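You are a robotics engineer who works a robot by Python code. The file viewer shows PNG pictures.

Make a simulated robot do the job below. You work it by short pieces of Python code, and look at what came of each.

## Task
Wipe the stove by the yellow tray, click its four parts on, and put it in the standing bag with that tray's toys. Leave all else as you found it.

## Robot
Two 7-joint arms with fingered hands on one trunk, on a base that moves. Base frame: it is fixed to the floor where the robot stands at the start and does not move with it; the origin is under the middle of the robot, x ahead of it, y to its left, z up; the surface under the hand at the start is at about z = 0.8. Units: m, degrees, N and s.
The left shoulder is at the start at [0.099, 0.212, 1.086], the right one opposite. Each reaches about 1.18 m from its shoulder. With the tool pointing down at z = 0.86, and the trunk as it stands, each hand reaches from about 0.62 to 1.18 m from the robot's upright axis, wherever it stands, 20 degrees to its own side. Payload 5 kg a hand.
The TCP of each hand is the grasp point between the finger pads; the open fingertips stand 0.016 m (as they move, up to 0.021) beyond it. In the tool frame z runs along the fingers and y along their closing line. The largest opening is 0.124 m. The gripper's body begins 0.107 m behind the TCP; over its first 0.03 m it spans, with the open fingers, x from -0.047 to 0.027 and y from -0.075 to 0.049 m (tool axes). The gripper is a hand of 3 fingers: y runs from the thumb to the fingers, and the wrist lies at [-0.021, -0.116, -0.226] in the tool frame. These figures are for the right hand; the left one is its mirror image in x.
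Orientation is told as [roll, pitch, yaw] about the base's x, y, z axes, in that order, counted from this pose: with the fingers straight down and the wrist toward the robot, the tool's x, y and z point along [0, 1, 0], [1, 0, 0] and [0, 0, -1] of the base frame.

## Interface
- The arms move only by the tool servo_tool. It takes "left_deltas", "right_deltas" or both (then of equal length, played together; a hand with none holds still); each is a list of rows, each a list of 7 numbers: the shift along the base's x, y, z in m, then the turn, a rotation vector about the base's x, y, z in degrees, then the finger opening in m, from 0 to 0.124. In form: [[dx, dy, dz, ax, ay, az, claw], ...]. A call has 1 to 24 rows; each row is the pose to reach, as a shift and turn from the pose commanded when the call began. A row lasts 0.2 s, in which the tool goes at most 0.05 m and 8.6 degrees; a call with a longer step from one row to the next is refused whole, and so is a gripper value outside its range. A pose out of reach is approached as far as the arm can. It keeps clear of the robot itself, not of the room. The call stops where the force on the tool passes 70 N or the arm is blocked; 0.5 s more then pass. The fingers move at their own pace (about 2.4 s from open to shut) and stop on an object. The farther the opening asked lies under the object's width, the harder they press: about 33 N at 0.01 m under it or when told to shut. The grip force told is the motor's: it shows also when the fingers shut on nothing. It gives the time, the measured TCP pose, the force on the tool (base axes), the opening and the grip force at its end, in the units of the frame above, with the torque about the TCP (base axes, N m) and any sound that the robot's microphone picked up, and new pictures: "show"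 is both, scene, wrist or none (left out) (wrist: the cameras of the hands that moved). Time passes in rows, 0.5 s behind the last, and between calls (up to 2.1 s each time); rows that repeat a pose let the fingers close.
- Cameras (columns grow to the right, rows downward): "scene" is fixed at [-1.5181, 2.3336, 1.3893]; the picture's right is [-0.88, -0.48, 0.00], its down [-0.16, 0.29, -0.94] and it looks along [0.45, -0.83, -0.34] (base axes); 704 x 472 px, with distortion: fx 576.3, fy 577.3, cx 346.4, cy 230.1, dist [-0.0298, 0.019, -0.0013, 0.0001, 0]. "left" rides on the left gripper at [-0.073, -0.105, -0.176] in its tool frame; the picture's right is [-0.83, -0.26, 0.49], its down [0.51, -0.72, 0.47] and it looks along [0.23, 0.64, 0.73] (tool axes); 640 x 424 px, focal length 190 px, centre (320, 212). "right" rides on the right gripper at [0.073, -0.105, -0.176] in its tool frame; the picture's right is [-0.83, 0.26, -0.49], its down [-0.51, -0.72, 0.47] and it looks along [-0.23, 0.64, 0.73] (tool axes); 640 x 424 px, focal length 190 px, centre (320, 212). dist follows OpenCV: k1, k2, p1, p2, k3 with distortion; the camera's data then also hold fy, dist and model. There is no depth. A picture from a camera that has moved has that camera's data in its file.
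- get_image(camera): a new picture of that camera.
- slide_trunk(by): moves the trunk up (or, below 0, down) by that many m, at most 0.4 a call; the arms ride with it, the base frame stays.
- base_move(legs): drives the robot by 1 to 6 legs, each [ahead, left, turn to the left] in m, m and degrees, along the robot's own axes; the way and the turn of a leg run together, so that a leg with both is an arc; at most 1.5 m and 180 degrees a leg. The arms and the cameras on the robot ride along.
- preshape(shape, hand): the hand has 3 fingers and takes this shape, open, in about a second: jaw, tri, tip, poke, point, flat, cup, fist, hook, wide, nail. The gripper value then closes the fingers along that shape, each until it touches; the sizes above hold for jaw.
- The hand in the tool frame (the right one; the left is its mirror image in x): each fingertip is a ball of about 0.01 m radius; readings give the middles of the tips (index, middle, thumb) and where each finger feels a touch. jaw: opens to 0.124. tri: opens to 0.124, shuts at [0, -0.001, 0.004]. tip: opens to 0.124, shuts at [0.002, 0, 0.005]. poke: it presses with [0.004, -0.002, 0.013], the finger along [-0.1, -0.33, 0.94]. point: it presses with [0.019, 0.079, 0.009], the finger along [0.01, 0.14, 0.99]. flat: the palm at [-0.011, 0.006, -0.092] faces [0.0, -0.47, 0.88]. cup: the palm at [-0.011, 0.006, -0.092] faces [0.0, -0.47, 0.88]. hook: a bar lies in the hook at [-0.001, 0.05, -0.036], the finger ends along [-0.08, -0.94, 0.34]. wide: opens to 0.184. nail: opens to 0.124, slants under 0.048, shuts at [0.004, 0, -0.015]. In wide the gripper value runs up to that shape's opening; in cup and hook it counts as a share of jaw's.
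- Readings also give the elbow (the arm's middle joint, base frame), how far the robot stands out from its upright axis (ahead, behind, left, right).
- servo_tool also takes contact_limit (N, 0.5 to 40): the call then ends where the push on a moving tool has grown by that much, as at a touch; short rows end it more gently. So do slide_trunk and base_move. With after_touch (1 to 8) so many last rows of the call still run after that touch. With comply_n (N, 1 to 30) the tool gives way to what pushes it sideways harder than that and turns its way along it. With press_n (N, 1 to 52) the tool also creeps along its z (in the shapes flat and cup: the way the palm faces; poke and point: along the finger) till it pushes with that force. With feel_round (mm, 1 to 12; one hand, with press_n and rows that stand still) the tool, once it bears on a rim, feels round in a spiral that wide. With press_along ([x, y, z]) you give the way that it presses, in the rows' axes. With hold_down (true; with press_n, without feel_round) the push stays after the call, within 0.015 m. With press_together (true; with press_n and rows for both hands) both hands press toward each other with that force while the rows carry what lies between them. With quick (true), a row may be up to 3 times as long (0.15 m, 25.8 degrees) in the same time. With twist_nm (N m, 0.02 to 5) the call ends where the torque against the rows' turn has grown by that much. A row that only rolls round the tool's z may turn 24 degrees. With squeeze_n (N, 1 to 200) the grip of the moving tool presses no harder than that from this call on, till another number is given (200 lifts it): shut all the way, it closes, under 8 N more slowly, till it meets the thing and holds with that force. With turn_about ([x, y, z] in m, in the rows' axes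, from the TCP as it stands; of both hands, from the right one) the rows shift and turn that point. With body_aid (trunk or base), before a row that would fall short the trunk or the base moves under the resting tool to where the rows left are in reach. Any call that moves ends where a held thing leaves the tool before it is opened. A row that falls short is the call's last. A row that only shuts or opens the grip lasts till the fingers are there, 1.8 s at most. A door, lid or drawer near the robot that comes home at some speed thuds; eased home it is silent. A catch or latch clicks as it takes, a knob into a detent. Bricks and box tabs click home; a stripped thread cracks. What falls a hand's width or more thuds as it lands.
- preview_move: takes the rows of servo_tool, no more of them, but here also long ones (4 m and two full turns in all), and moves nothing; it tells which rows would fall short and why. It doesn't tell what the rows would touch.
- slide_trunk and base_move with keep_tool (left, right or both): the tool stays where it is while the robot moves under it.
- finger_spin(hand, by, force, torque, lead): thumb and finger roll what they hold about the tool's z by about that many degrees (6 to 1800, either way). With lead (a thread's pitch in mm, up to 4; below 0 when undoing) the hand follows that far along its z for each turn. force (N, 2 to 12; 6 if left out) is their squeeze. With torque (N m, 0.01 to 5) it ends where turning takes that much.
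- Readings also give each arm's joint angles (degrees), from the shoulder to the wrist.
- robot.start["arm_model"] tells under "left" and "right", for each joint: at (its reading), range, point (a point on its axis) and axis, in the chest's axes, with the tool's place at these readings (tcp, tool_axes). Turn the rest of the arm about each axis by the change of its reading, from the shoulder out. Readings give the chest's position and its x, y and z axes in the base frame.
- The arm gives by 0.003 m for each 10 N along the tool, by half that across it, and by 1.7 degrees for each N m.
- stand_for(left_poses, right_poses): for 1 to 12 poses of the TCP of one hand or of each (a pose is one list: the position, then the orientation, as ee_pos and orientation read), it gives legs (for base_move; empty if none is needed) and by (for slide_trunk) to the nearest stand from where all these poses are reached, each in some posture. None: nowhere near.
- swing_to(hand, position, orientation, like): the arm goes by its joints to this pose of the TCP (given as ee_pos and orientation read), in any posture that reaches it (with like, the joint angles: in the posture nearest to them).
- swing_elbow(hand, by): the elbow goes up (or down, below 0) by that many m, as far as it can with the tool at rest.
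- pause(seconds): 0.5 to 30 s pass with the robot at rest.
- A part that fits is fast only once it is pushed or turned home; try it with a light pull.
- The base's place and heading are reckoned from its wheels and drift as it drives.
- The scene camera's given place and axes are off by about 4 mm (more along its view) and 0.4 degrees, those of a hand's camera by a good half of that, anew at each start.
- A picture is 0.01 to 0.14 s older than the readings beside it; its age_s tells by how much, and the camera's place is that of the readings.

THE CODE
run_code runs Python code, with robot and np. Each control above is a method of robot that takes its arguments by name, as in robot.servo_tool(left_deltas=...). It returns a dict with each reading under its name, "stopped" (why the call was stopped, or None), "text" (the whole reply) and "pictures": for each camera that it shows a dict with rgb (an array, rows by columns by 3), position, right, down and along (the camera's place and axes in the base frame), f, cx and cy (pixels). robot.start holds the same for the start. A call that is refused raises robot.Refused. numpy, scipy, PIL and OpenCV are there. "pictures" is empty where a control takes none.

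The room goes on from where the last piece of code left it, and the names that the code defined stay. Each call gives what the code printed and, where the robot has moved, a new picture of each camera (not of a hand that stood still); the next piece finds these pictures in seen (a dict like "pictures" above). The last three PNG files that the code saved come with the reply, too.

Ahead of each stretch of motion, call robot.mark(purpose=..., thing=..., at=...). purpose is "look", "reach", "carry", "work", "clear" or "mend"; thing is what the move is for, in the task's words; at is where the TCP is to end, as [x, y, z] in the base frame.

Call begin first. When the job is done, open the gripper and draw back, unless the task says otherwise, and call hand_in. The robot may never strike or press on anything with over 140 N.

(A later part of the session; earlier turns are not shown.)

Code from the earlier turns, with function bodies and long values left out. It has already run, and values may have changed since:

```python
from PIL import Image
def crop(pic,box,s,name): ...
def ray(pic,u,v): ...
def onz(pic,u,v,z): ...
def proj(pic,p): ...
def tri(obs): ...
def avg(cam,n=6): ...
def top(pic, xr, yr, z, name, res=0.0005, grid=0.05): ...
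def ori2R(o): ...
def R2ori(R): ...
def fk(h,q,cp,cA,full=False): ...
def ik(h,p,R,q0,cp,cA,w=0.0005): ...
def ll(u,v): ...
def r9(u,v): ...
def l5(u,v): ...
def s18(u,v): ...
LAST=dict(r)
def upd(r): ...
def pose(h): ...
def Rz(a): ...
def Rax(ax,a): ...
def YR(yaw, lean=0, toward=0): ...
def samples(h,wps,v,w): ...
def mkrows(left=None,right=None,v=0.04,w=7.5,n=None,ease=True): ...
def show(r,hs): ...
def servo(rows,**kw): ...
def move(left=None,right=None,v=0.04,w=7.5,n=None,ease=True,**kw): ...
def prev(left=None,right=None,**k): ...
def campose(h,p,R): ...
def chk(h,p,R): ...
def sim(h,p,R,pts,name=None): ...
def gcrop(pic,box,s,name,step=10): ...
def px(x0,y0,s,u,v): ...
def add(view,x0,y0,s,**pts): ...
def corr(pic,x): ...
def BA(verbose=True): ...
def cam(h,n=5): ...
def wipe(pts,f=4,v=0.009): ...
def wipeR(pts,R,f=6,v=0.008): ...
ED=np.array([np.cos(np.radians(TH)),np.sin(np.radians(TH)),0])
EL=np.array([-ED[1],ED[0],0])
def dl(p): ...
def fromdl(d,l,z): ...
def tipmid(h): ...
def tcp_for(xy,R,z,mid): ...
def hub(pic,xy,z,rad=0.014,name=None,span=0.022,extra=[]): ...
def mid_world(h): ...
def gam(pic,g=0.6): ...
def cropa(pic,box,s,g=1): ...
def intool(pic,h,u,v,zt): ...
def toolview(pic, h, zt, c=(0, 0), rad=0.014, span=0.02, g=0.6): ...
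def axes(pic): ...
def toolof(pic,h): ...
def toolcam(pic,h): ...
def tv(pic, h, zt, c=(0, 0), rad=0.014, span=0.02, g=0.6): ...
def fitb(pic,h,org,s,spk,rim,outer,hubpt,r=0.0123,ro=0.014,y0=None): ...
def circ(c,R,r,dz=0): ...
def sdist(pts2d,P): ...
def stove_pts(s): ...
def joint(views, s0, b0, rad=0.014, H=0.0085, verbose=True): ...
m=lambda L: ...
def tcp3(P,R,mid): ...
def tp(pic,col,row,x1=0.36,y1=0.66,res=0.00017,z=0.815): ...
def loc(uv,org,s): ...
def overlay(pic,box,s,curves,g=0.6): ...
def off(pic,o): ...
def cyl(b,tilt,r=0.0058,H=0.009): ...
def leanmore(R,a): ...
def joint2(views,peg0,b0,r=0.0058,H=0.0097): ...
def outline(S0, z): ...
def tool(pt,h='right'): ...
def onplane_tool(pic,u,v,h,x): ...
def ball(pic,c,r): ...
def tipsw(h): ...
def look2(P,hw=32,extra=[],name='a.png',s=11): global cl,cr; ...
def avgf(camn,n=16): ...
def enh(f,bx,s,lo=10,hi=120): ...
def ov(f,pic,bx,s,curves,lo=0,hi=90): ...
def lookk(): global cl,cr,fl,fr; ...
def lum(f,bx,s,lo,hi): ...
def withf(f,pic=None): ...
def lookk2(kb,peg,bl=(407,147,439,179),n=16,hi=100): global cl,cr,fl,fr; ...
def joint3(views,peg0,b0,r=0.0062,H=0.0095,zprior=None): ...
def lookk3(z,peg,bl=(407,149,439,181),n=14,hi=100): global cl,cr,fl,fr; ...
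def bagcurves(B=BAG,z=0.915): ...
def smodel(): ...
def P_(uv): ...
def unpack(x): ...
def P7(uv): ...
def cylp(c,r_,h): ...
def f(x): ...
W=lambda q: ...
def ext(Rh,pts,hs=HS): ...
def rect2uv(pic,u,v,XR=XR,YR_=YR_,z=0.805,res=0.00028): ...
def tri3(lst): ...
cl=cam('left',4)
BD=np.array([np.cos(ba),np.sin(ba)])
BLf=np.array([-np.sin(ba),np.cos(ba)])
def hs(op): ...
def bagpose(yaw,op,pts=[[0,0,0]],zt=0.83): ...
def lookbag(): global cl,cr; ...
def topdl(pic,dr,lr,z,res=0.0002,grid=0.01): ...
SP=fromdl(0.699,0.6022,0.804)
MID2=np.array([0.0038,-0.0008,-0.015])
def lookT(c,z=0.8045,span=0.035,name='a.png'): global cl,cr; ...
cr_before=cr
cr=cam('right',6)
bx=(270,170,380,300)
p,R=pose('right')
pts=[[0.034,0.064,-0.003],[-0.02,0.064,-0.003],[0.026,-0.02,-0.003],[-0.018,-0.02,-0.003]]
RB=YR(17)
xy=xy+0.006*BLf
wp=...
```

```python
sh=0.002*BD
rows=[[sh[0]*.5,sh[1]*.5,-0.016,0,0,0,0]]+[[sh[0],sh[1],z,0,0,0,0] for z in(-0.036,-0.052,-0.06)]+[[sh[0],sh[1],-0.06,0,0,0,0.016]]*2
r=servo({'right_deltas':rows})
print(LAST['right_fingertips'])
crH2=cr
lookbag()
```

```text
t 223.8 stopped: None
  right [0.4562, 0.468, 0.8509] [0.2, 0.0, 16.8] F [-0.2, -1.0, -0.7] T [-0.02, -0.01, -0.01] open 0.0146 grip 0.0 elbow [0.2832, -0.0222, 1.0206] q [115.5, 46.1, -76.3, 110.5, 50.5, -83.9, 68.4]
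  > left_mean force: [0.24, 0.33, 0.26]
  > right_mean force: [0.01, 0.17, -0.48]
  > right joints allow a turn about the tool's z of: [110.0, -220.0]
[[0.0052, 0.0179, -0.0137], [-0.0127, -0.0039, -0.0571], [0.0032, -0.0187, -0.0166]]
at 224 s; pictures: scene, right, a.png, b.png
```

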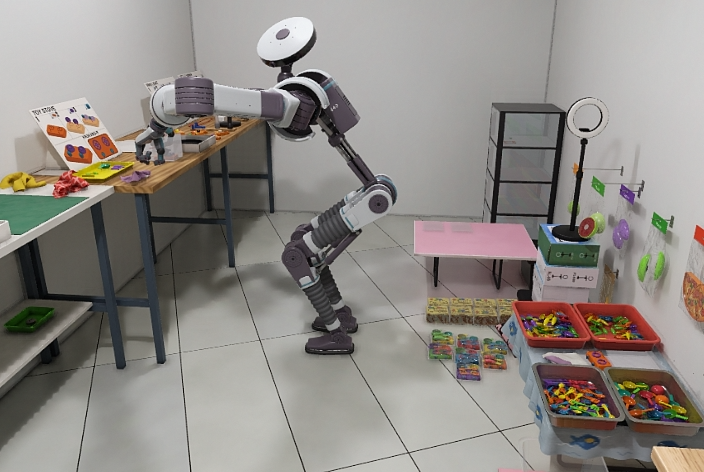

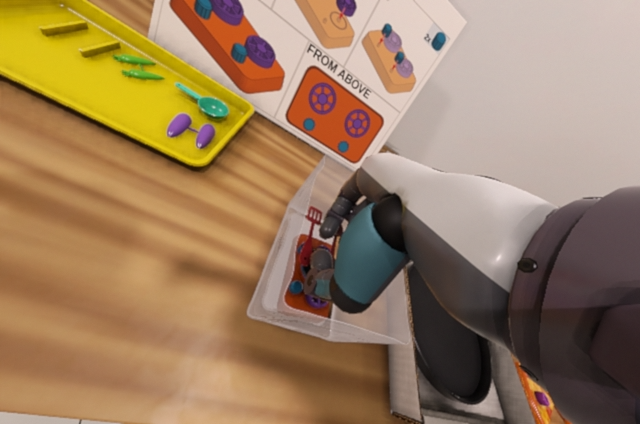

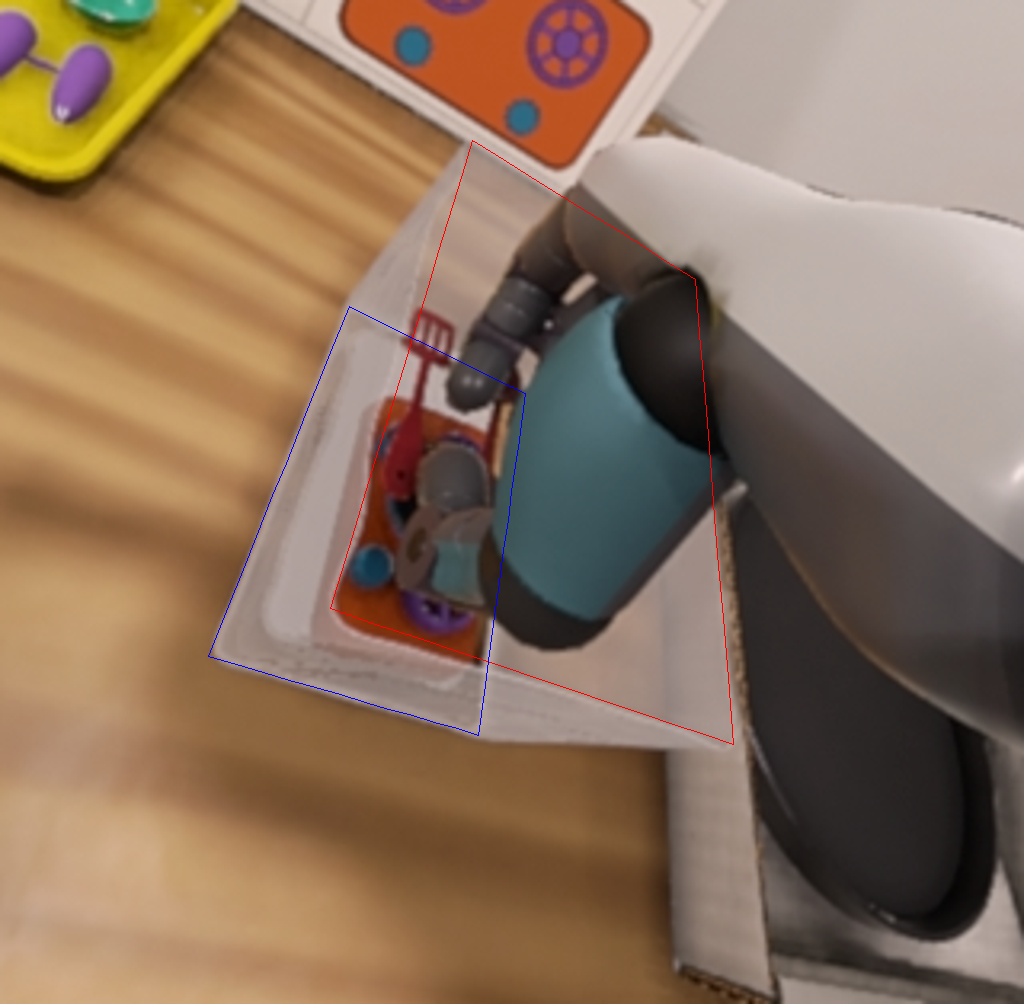

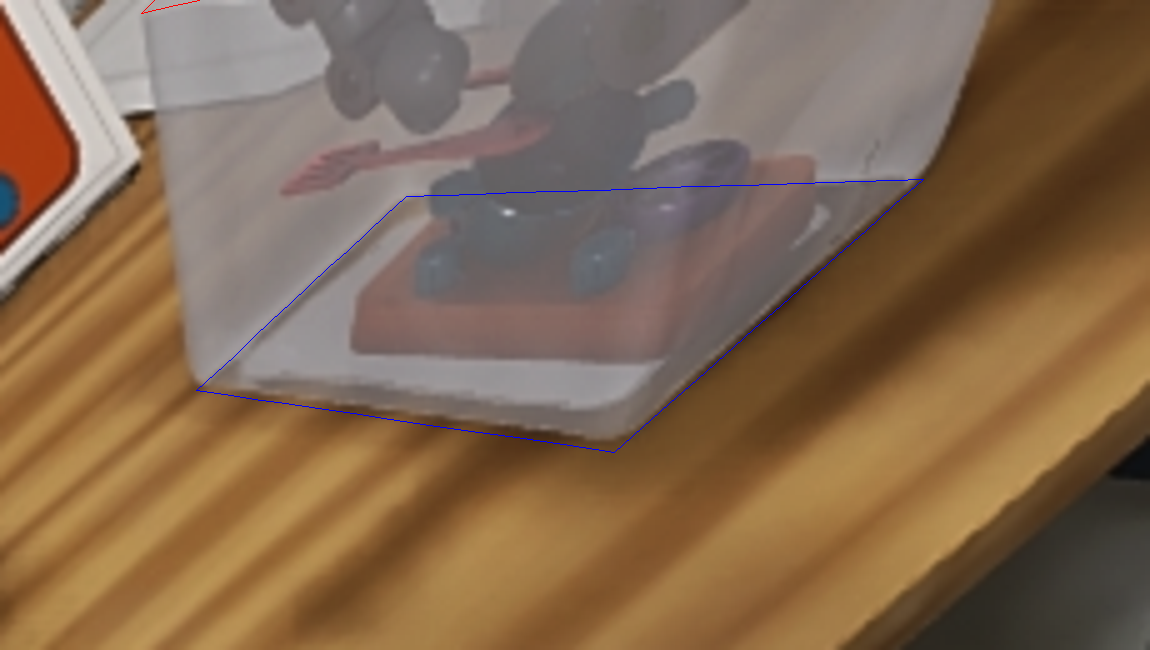

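```python
p,R=pose('right')
robot.mark(purpose="clear",thing="red spoon and spatula (in the bag)",at=[p[0],p[1],0.93])
r=servo({'right_deltas':[[0,0,z,0,0,0,0.02] for z in(0.012,0.034,0.06,0.08)]})
lookbag();crH3=cr
```

```text
t 225.2 stopped: None
  right [0.4558, 0.4673, 0.9313] [0.3, 0.0, 16.9] F [-0.1, -0.3, 0.1] T [-0.01, 0.03, 0.02] open 0.0199 grip 0.1 elbow [0.2921, -0.0154, 1.0563] q [121.7, 45.5, -73.7, 109.8, 56.8, -88.7, 66.2]
  > right joints allow a turn about the tool's z of: [120.0, -220.0]
at 225 s; pictures: scene, right, a.png, b.png
```

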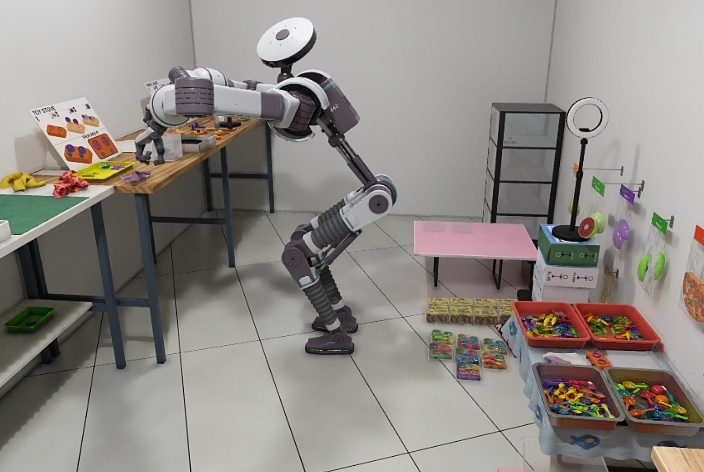

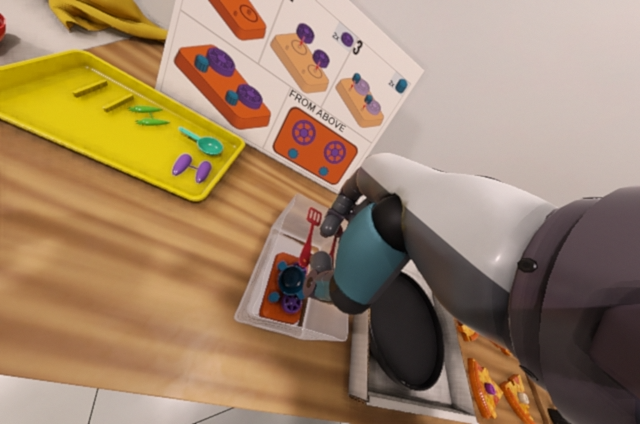

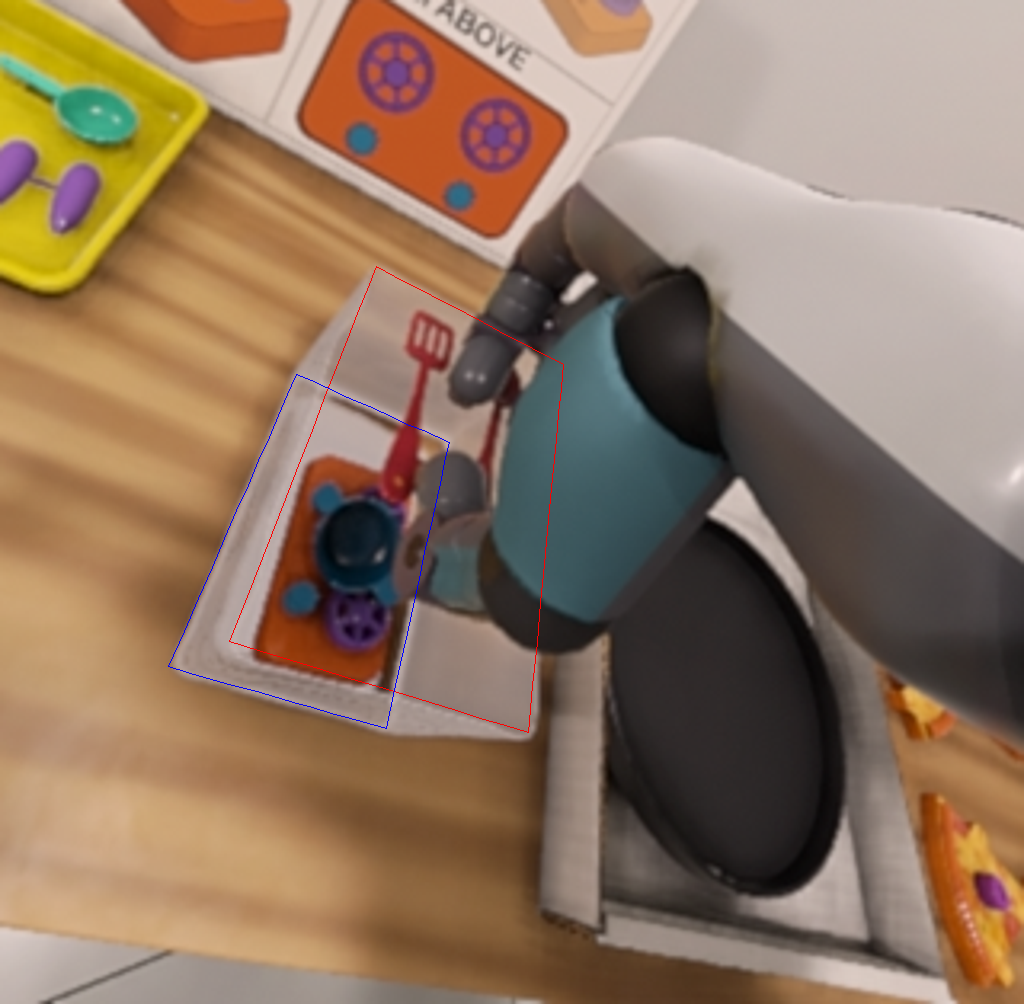

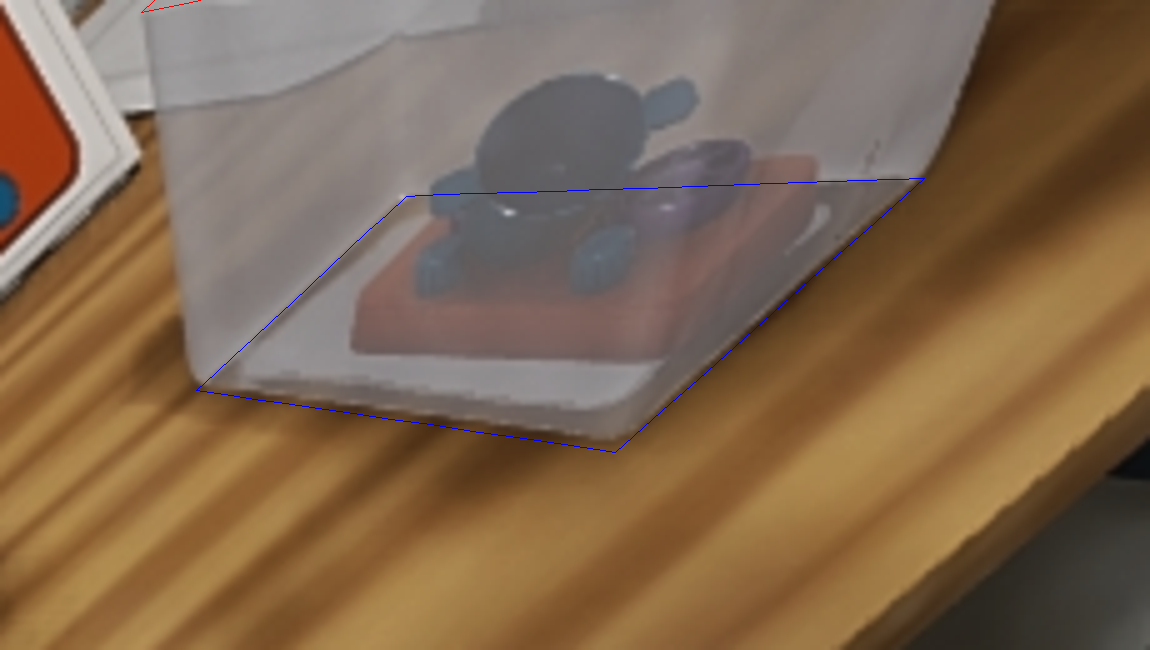

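```python
r=robot.get_image(camera='right')
fr=avgf('right',14);cr=cam('right',4);sc=avg('scene',10)
bx=(290,200,350,290)
Image.fromarray(np.hstack([cropa(crH2,bx,11,0.6),enh(fr,bx,11,0,170)])).save('a.png')
Image.fromarray(cropa(sc,(130,100,200,170),12,0.9)).save('b.png')
print(LAST['right_fingertips'],LAST.get('right_touch'))
print(proj(sc,pose('right')[0]))
```

```text
[[0.005, 0.0202, -0.0146], [-0.0127, -0.0039, -0.0571], [0.0029, -0.021, -0.0166]] [[0.0099, 0.0122, -0.005], None, None]
[162.07113688 132.57704941]
at 225 s; pictures: a.png, b.png
```

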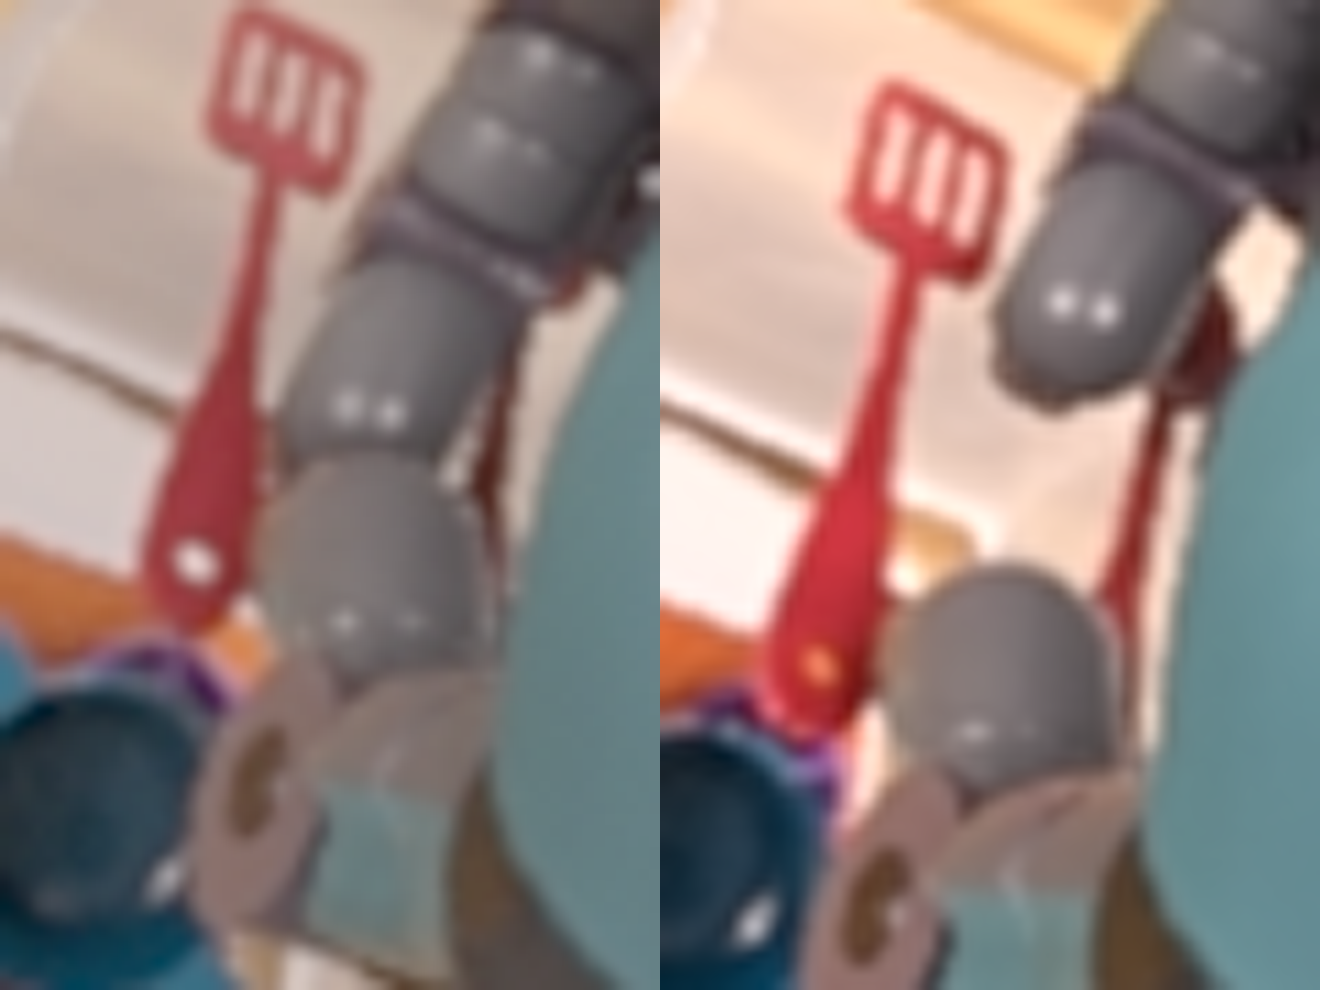

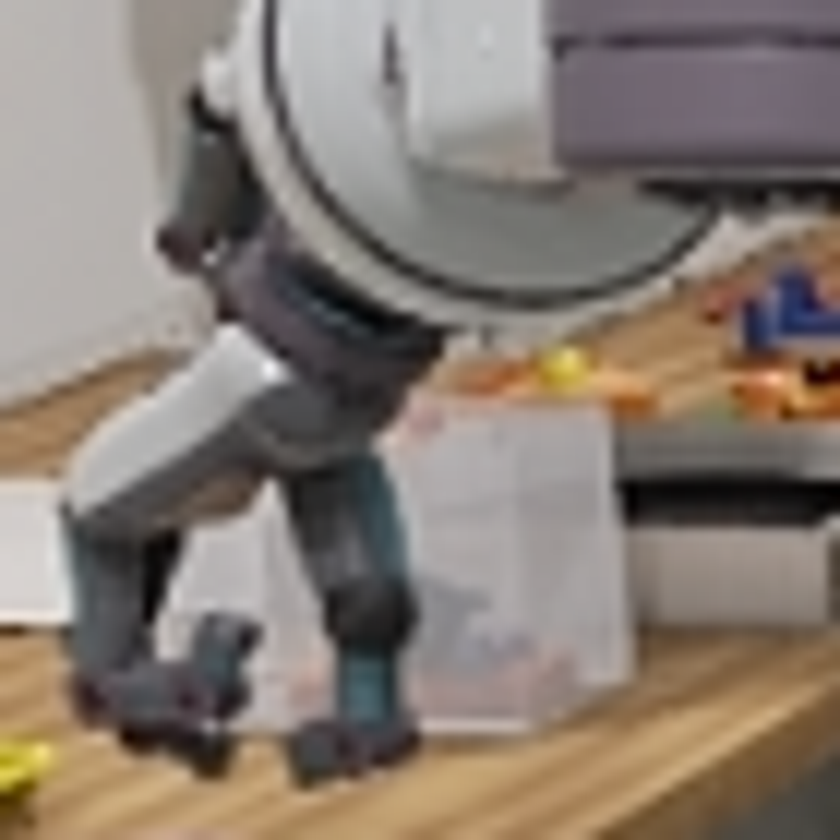

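```python
p,R=pose('right')
robot.mark(purpose="mend",thing="red spoon and spatula (caught on the thumb's nail)",at=(p+[0.017,0.003,0]).tolist())
sh=0.017*BD-0.004*BLf
rows=[[sh[0]*k/6,sh[1]*k/6,0,0,0,0,0.02+0.06*k/6] for k in range(1,7)]+[[sh[0],sh[1],0,0,0,0,0.08]]
r=servo({'right_deltas':rows})
print(LAST['right_fingertips'])
lookbag()
```

```text
t 227.1 stopped: None
  right [0.4747, 0.4709, 0.9313] [0.3, -0.1, 16.9] F [-0.3, -1.1, 0.6] T [0.02, 0.01, -0.03] open 0.0678 grip 0.0 elbow [0.2934, -0.0088, 1.0567] q [121.5, 44.8, -73.5, 107.0, 56.5, -87.6, 64.3]
  > right joints allow a turn about the tool's z of: [130.0, -210.0]
[[-0.0004, 0.047, 0.0044], [-0.0127, -0.0039, -0.0571], [0.0019, -0.0482, 0.0026]]
at 227 s; pictures: scene, right, a.png, b.png
```

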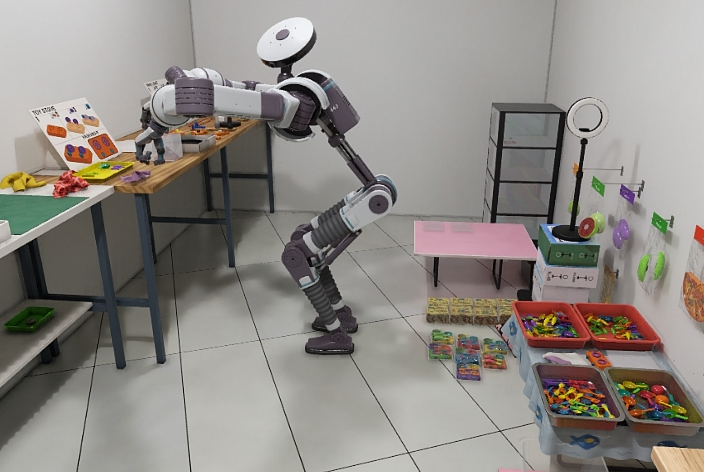

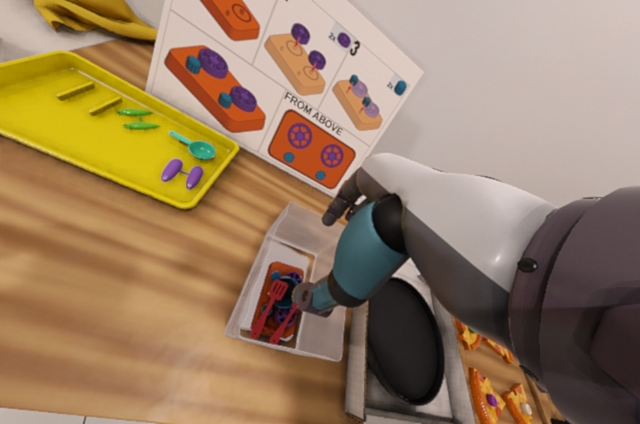

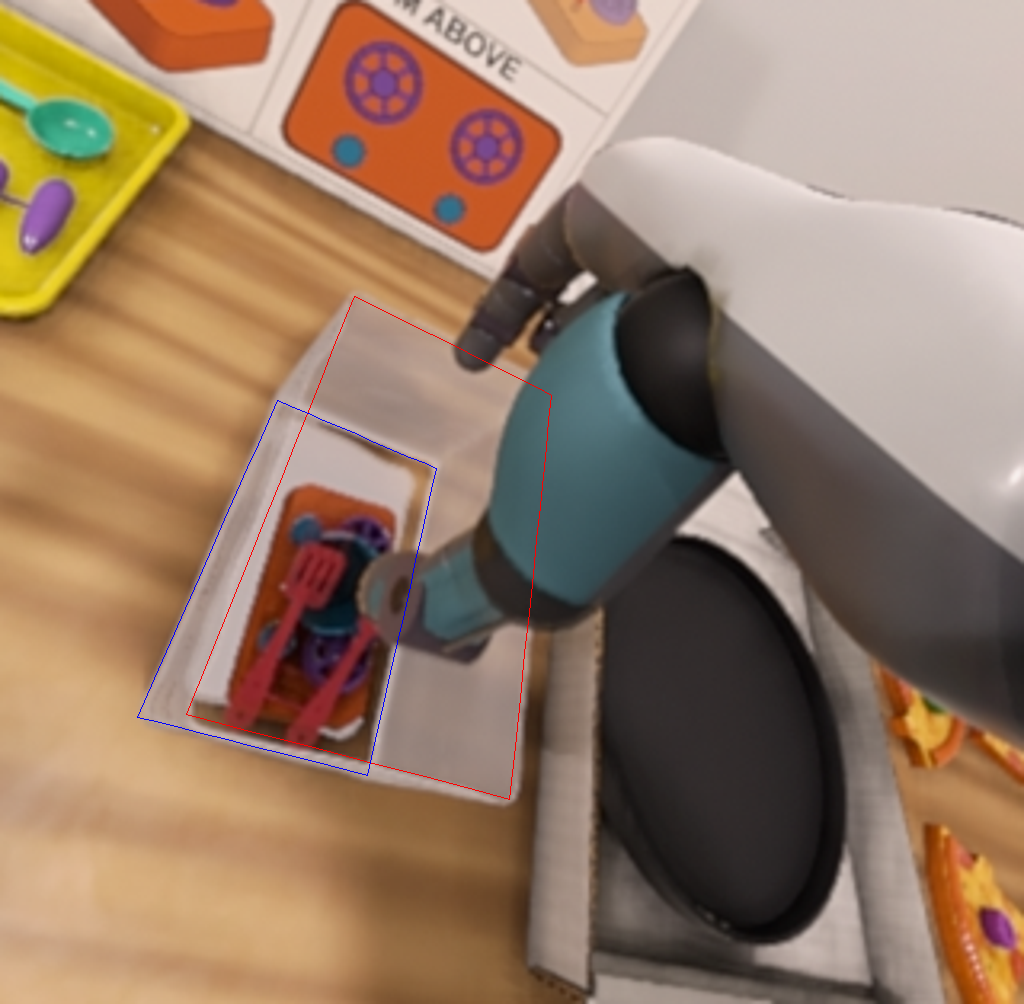

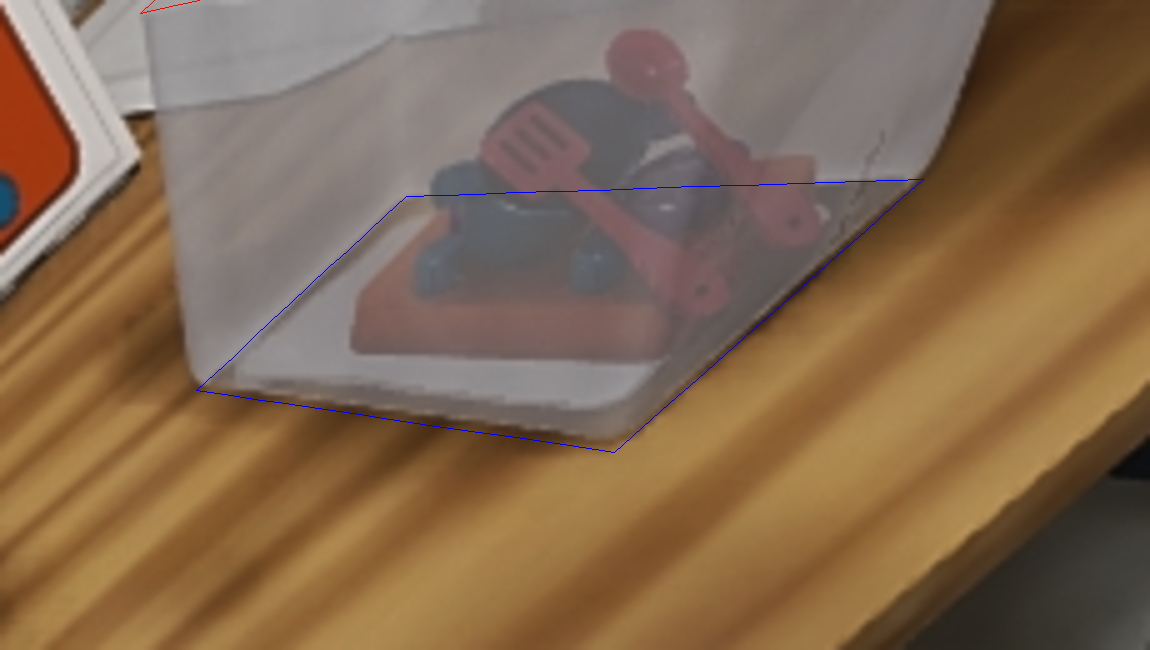

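```python
p,R=pose('right')
PH=fromdl(0.7690,0.4885,0.820);RH=YR(20,4,200)
T=tcp3(PH+[0,0,0.016],RH,MID2);print(PH,T)
robot.mark(purpose="reach",thing="teal pan (a toy of the yellow tray)",at=(T-[0,0,0.016]).tolist())
wp=[(p+[0.003,0.04,0.012],R,0.065),([0.50,0.62,0.925],YR(19,2,200),0.035),([T[0]-0.006,T[1]-0.035,0.868],RH,0.02),(T+[0,0,0.02],RH,0.02),(T,RH,0.02)]
prev(right=wp,v=0.033,w=7)
r=move(right=wp,v=0.033,w=7)
print(LAST['right_fingertips'])
lookT(PH,z=0.8175,span=0.05)
Image.fromarray(overlay(cl,(290,70,380,160),10,[(ball(cl,t,0.01),(255,0,0)) for t in tipsw('right')[::2]],0.9)).save('b.png')
Image.fromarray(gam(cr,0.8)['rgb']).resize((1280,848),Image.BICUBIC).save('c.png')
```

```text
[0.52222039 0.74651129 0.82      ] [0.52525324 0.74357128 0.82109234]
every row is in reach
right fingertips at the last pose, as now bent (base frame): [[0.571, 0.759, 0.82], [0.522, 0.728, 0.878], [0.479, 0.727, 0.815]]
t 229.9 stopped: None
  right [0.525, 0.7425, 0.8215] [0.0, -3.9, 20.0] F [0.1, 0.8, 0.0] T [0.03, -0.02, 0.05] open 0.0197 grip 0.1 elbow [0.2963, 0.25, 1.016] q [117.9, 13.4, -81.3, 71.8, 43.7, -74.1, 64.2]
  > right joints allow a turn about the tool's z of: [80.0, -100.0]
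[[0.0047, 0.018, -0.0154], [-0.0127, -0.0039, -0.0571], [0.0033, -0.0207, -0.0174]]
tips dl [[0.7871 0.4877 0.8381]
 [0.7484 0.488  0.8375]
 [0.7677 0.4878 0.8378]]
at 230 s; pictures: scene, right, a.png, b.png, c.png
```

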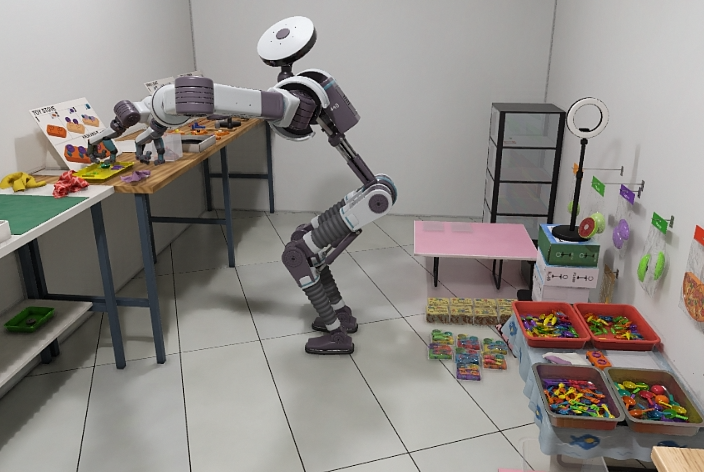

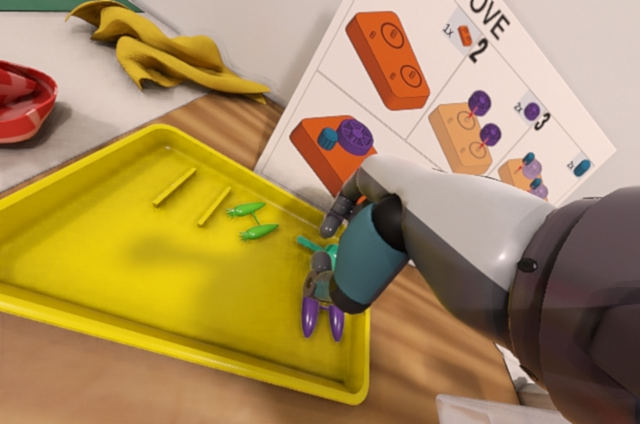

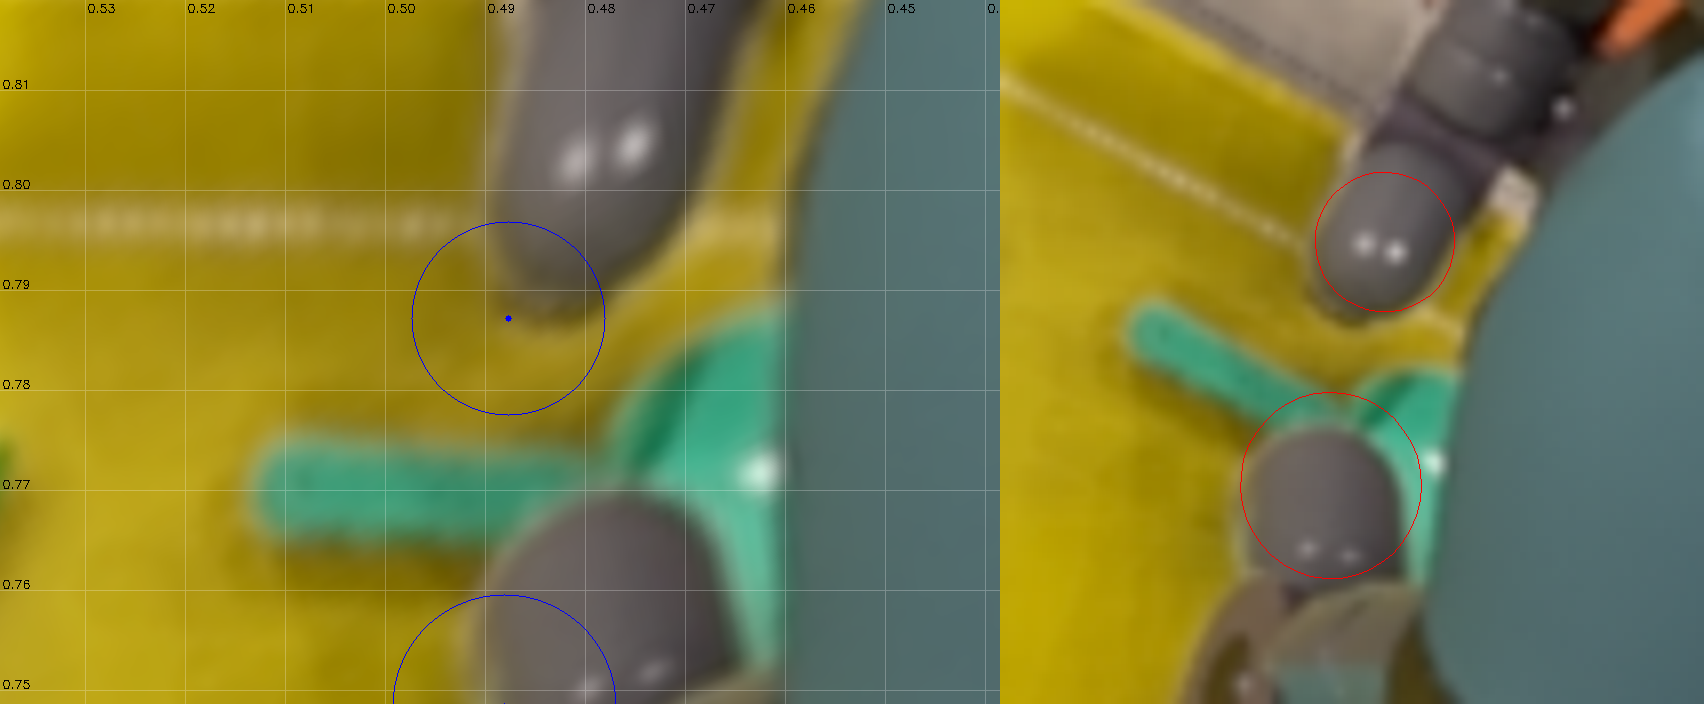

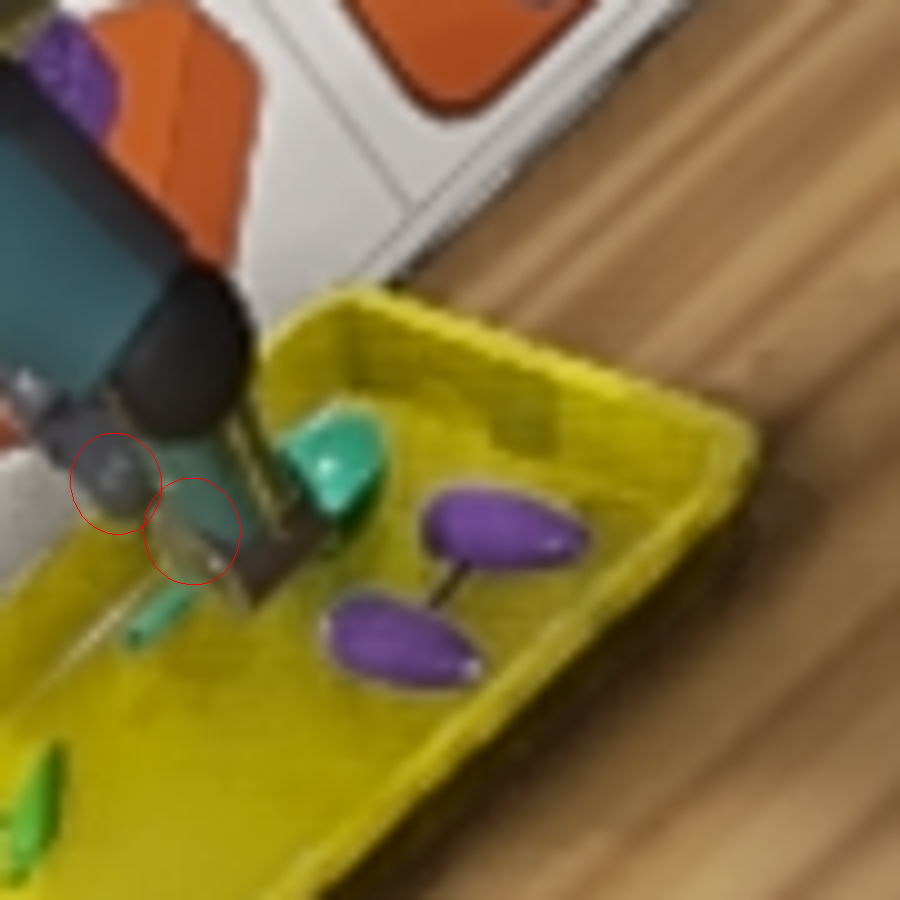

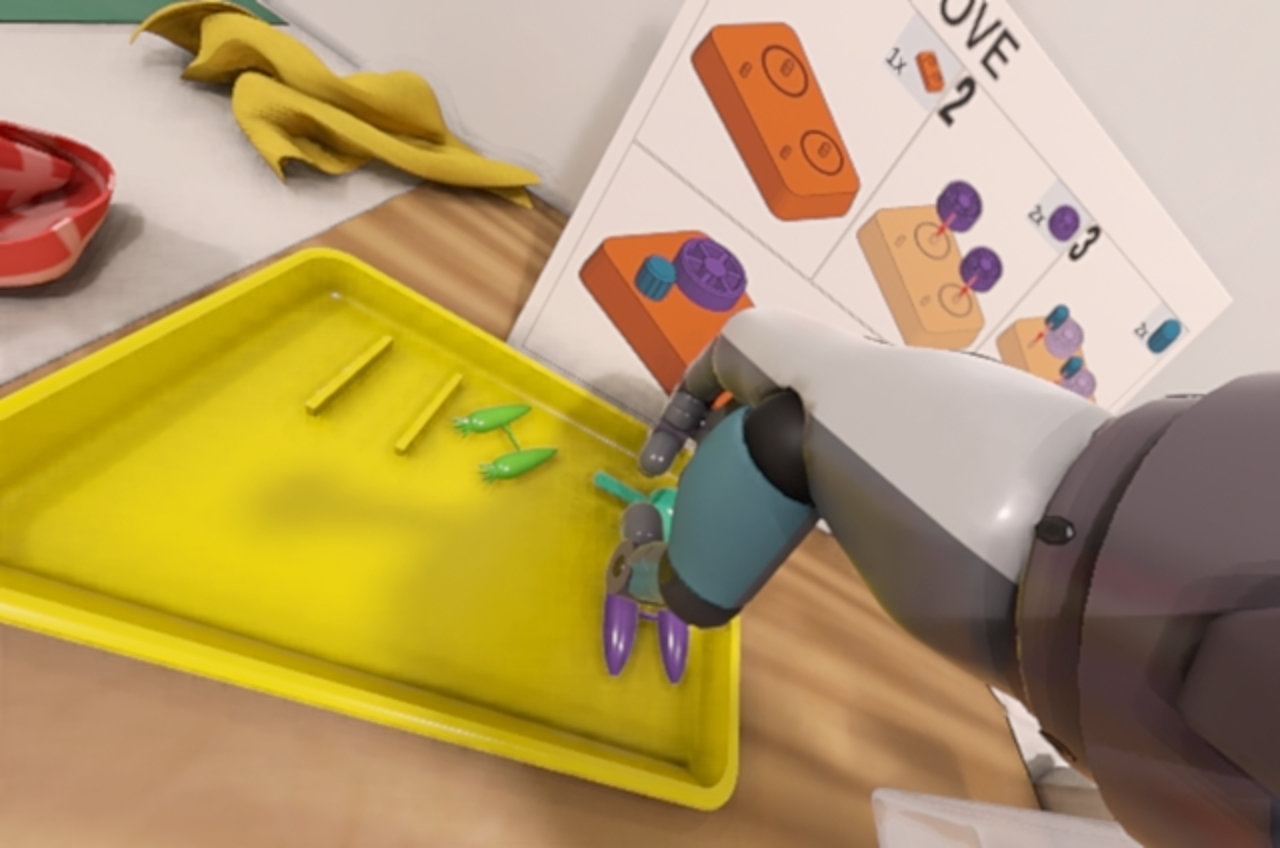

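```python
crI=cr;clI=cl
sh=0.001*np.array(EL[:2])+0.001*np.array(ED[:2])
r=servo({'right_deltas':[[sh[0],sh[1],-0.008,0,0,0,0.02],[sh[0],sh[1],-0.015,0,0,0,0.02],[sh[0],sh[1],-0.0175,0,0,0,0.02]]})
print(LAST['right_fingertips'])
lookT(PH,z=0.8175,span=0.035)
```

```text
t 231.0 stopped: None
  right [0.5257, 0.7441, 0.8044] [-0.1, -4.0, 20.1] F [-0.5, -0.2, 0.4] T [0.04, -0.05, 0.02] open 0.0194 grip 0.0 elbow [0.296, 0.2497, 1.006] q [116.7, 13.1, -81.5, 71.1, 42.7, -73.0, 64.4]
  > right_touch: [[0.0013, 0.0462, -0.0202], -, -]
  > right joints allow a turn about the tool's z of: [80.0, -100.0]
[[0.005, 0.0201, -0.0152], [-0.0127, -0.0039, -0.0571], [0.0027, -0.0218, -0.0162]]
tips dl [[0.7905 0.4891 0.821 ]
 [0.7485 0.4887 0.819 ]
 [0.7695 0.4889 0.82  ]]
at 231 s; pictures: scene, right, a.png
```

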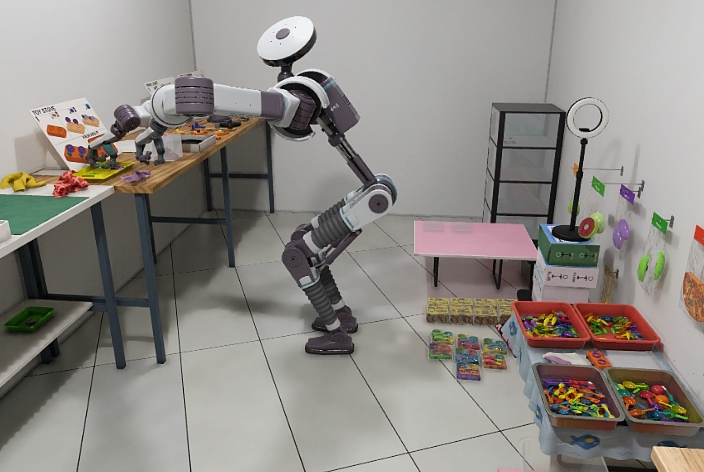

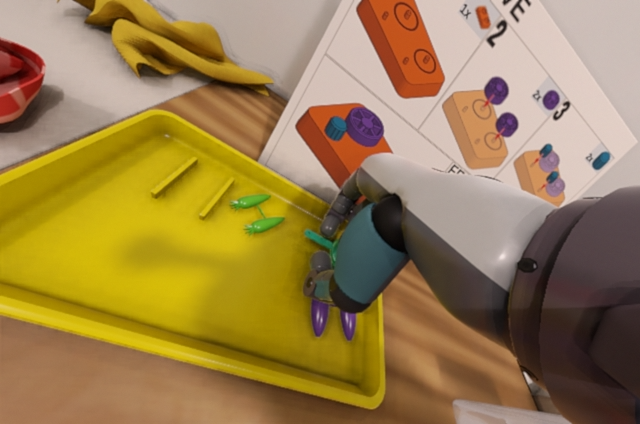

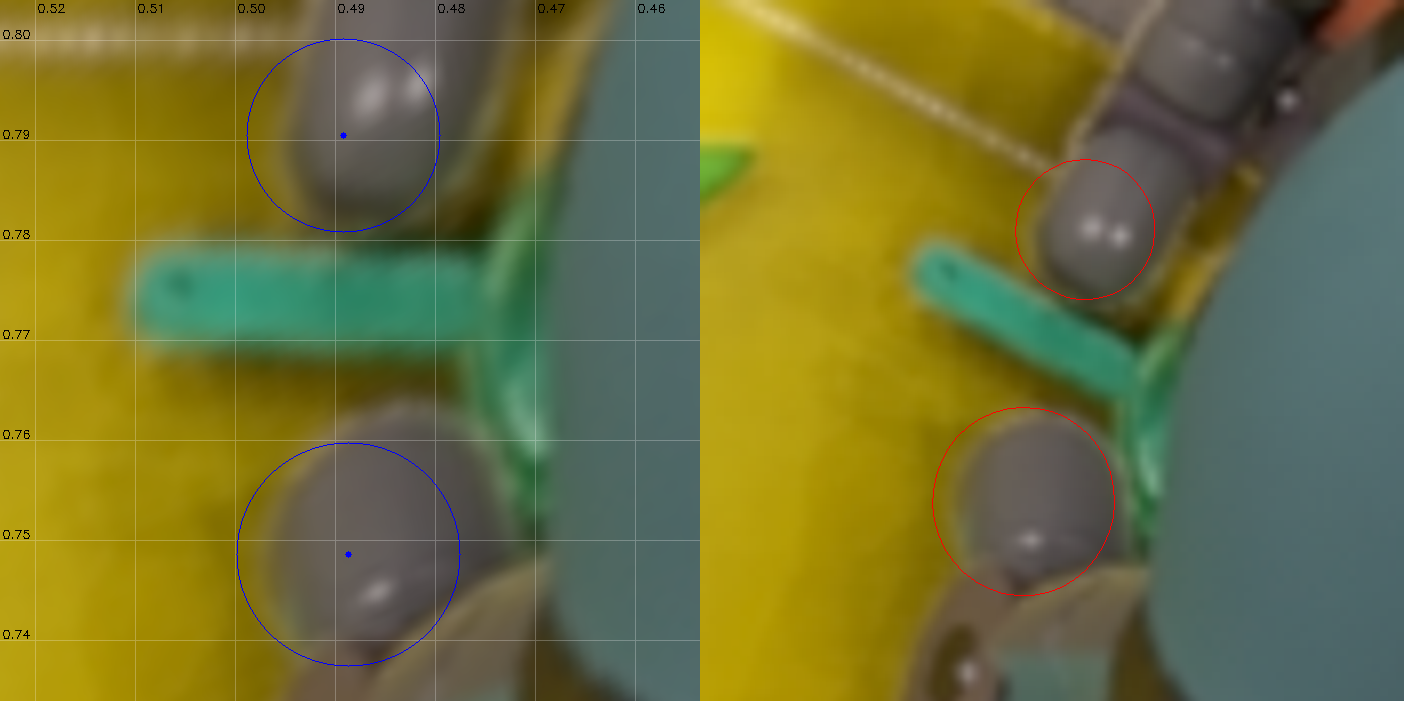

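```python
r=servo({'right_deltas':[[0,0,0,0,0,0,0.0]]*2},squeeze_n=5)
print(LAST['right_fingertips'])
cr_before=cam('right',4)
robot.mark(purpose="carry",thing="teal pan (into the standing bag)",at=[0.456,0.472,0.865])
sh=-0.003*np.array(ED[:2])
r=servo({'right_deltas':[[sh[0]*k,sh[1]*k,z,0,0,0,0] for k,z in((0.3,0.005),(0.7,0.013),(1,0.024))]})
print(LAST['right_fingertips'])
cr=cam('right',6);cl=cam('left',6)
bx=(280,200,370,300)
Image.fromarray(np.hstack([cropa(cr_before,bx,7,0.8),cropa(cr,bx,7,0.8)])).save('a.png')
Image.fromarray(cropa(cl,(290,70,380,160),10,0.9)).save('b.png')
```

```text
t 232.6 stopped: None
  right [0.5258, 0.7441, 0.8044] [-0.1, -4.0, 20.1] F [-0.3, 0.4, 0.3] T [0.02, 0.01, 0.01] open 0.0017 grip 5.0 elbow [0.296, 0.2497, 1.006] q [116.7, 13.1, -81.5, 71.1, 42.7, -73.0, 64.4]
  > left_mean force: [0.03, 0.01, -0.19]
  > right_mean force: [-0.06, -0.2, 0.16]
  > right_touch: [[0.0049, 0.0014, -0.0086], -, [0.004, -0.006, -0.0071]]
  > right joints allow a turn about the tool's z of: [80.0, -100.0]
[[0.0063, 0.0084, -0.0146], [-0.0126, -0.0046, -0.0616], [0.0029, -0.0127, -0.0183]]
t 233.7 stopped: None
  right [0.5227, 0.7416, 0.8287] [-0.1, -4.0, 20.1] F [0.6, 0.8, -0.5] T [-0.02, 0.0, -0.01] open 0.0002 grip 5.2 elbow [0.3023, 0.2486, 1.0173] q [117.8, 13.5, -80.3, 72.2, 43.4, -74.9, 63.9]
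  > right_touch: [[0.004, 0.0014, -0.0079], -, [0.0031, -0.0056, -0.0062]]
  > right joints allow a turn about the tool's z of: [80.0, -100.0]
[[0.0064, 0.0089, -0.0152], [-0.0124, -0.0041, -0.0675], [0.0035, -0.0131, -0.0164]]
at 234 s; pictures: scene, right, a.png, b.png
```

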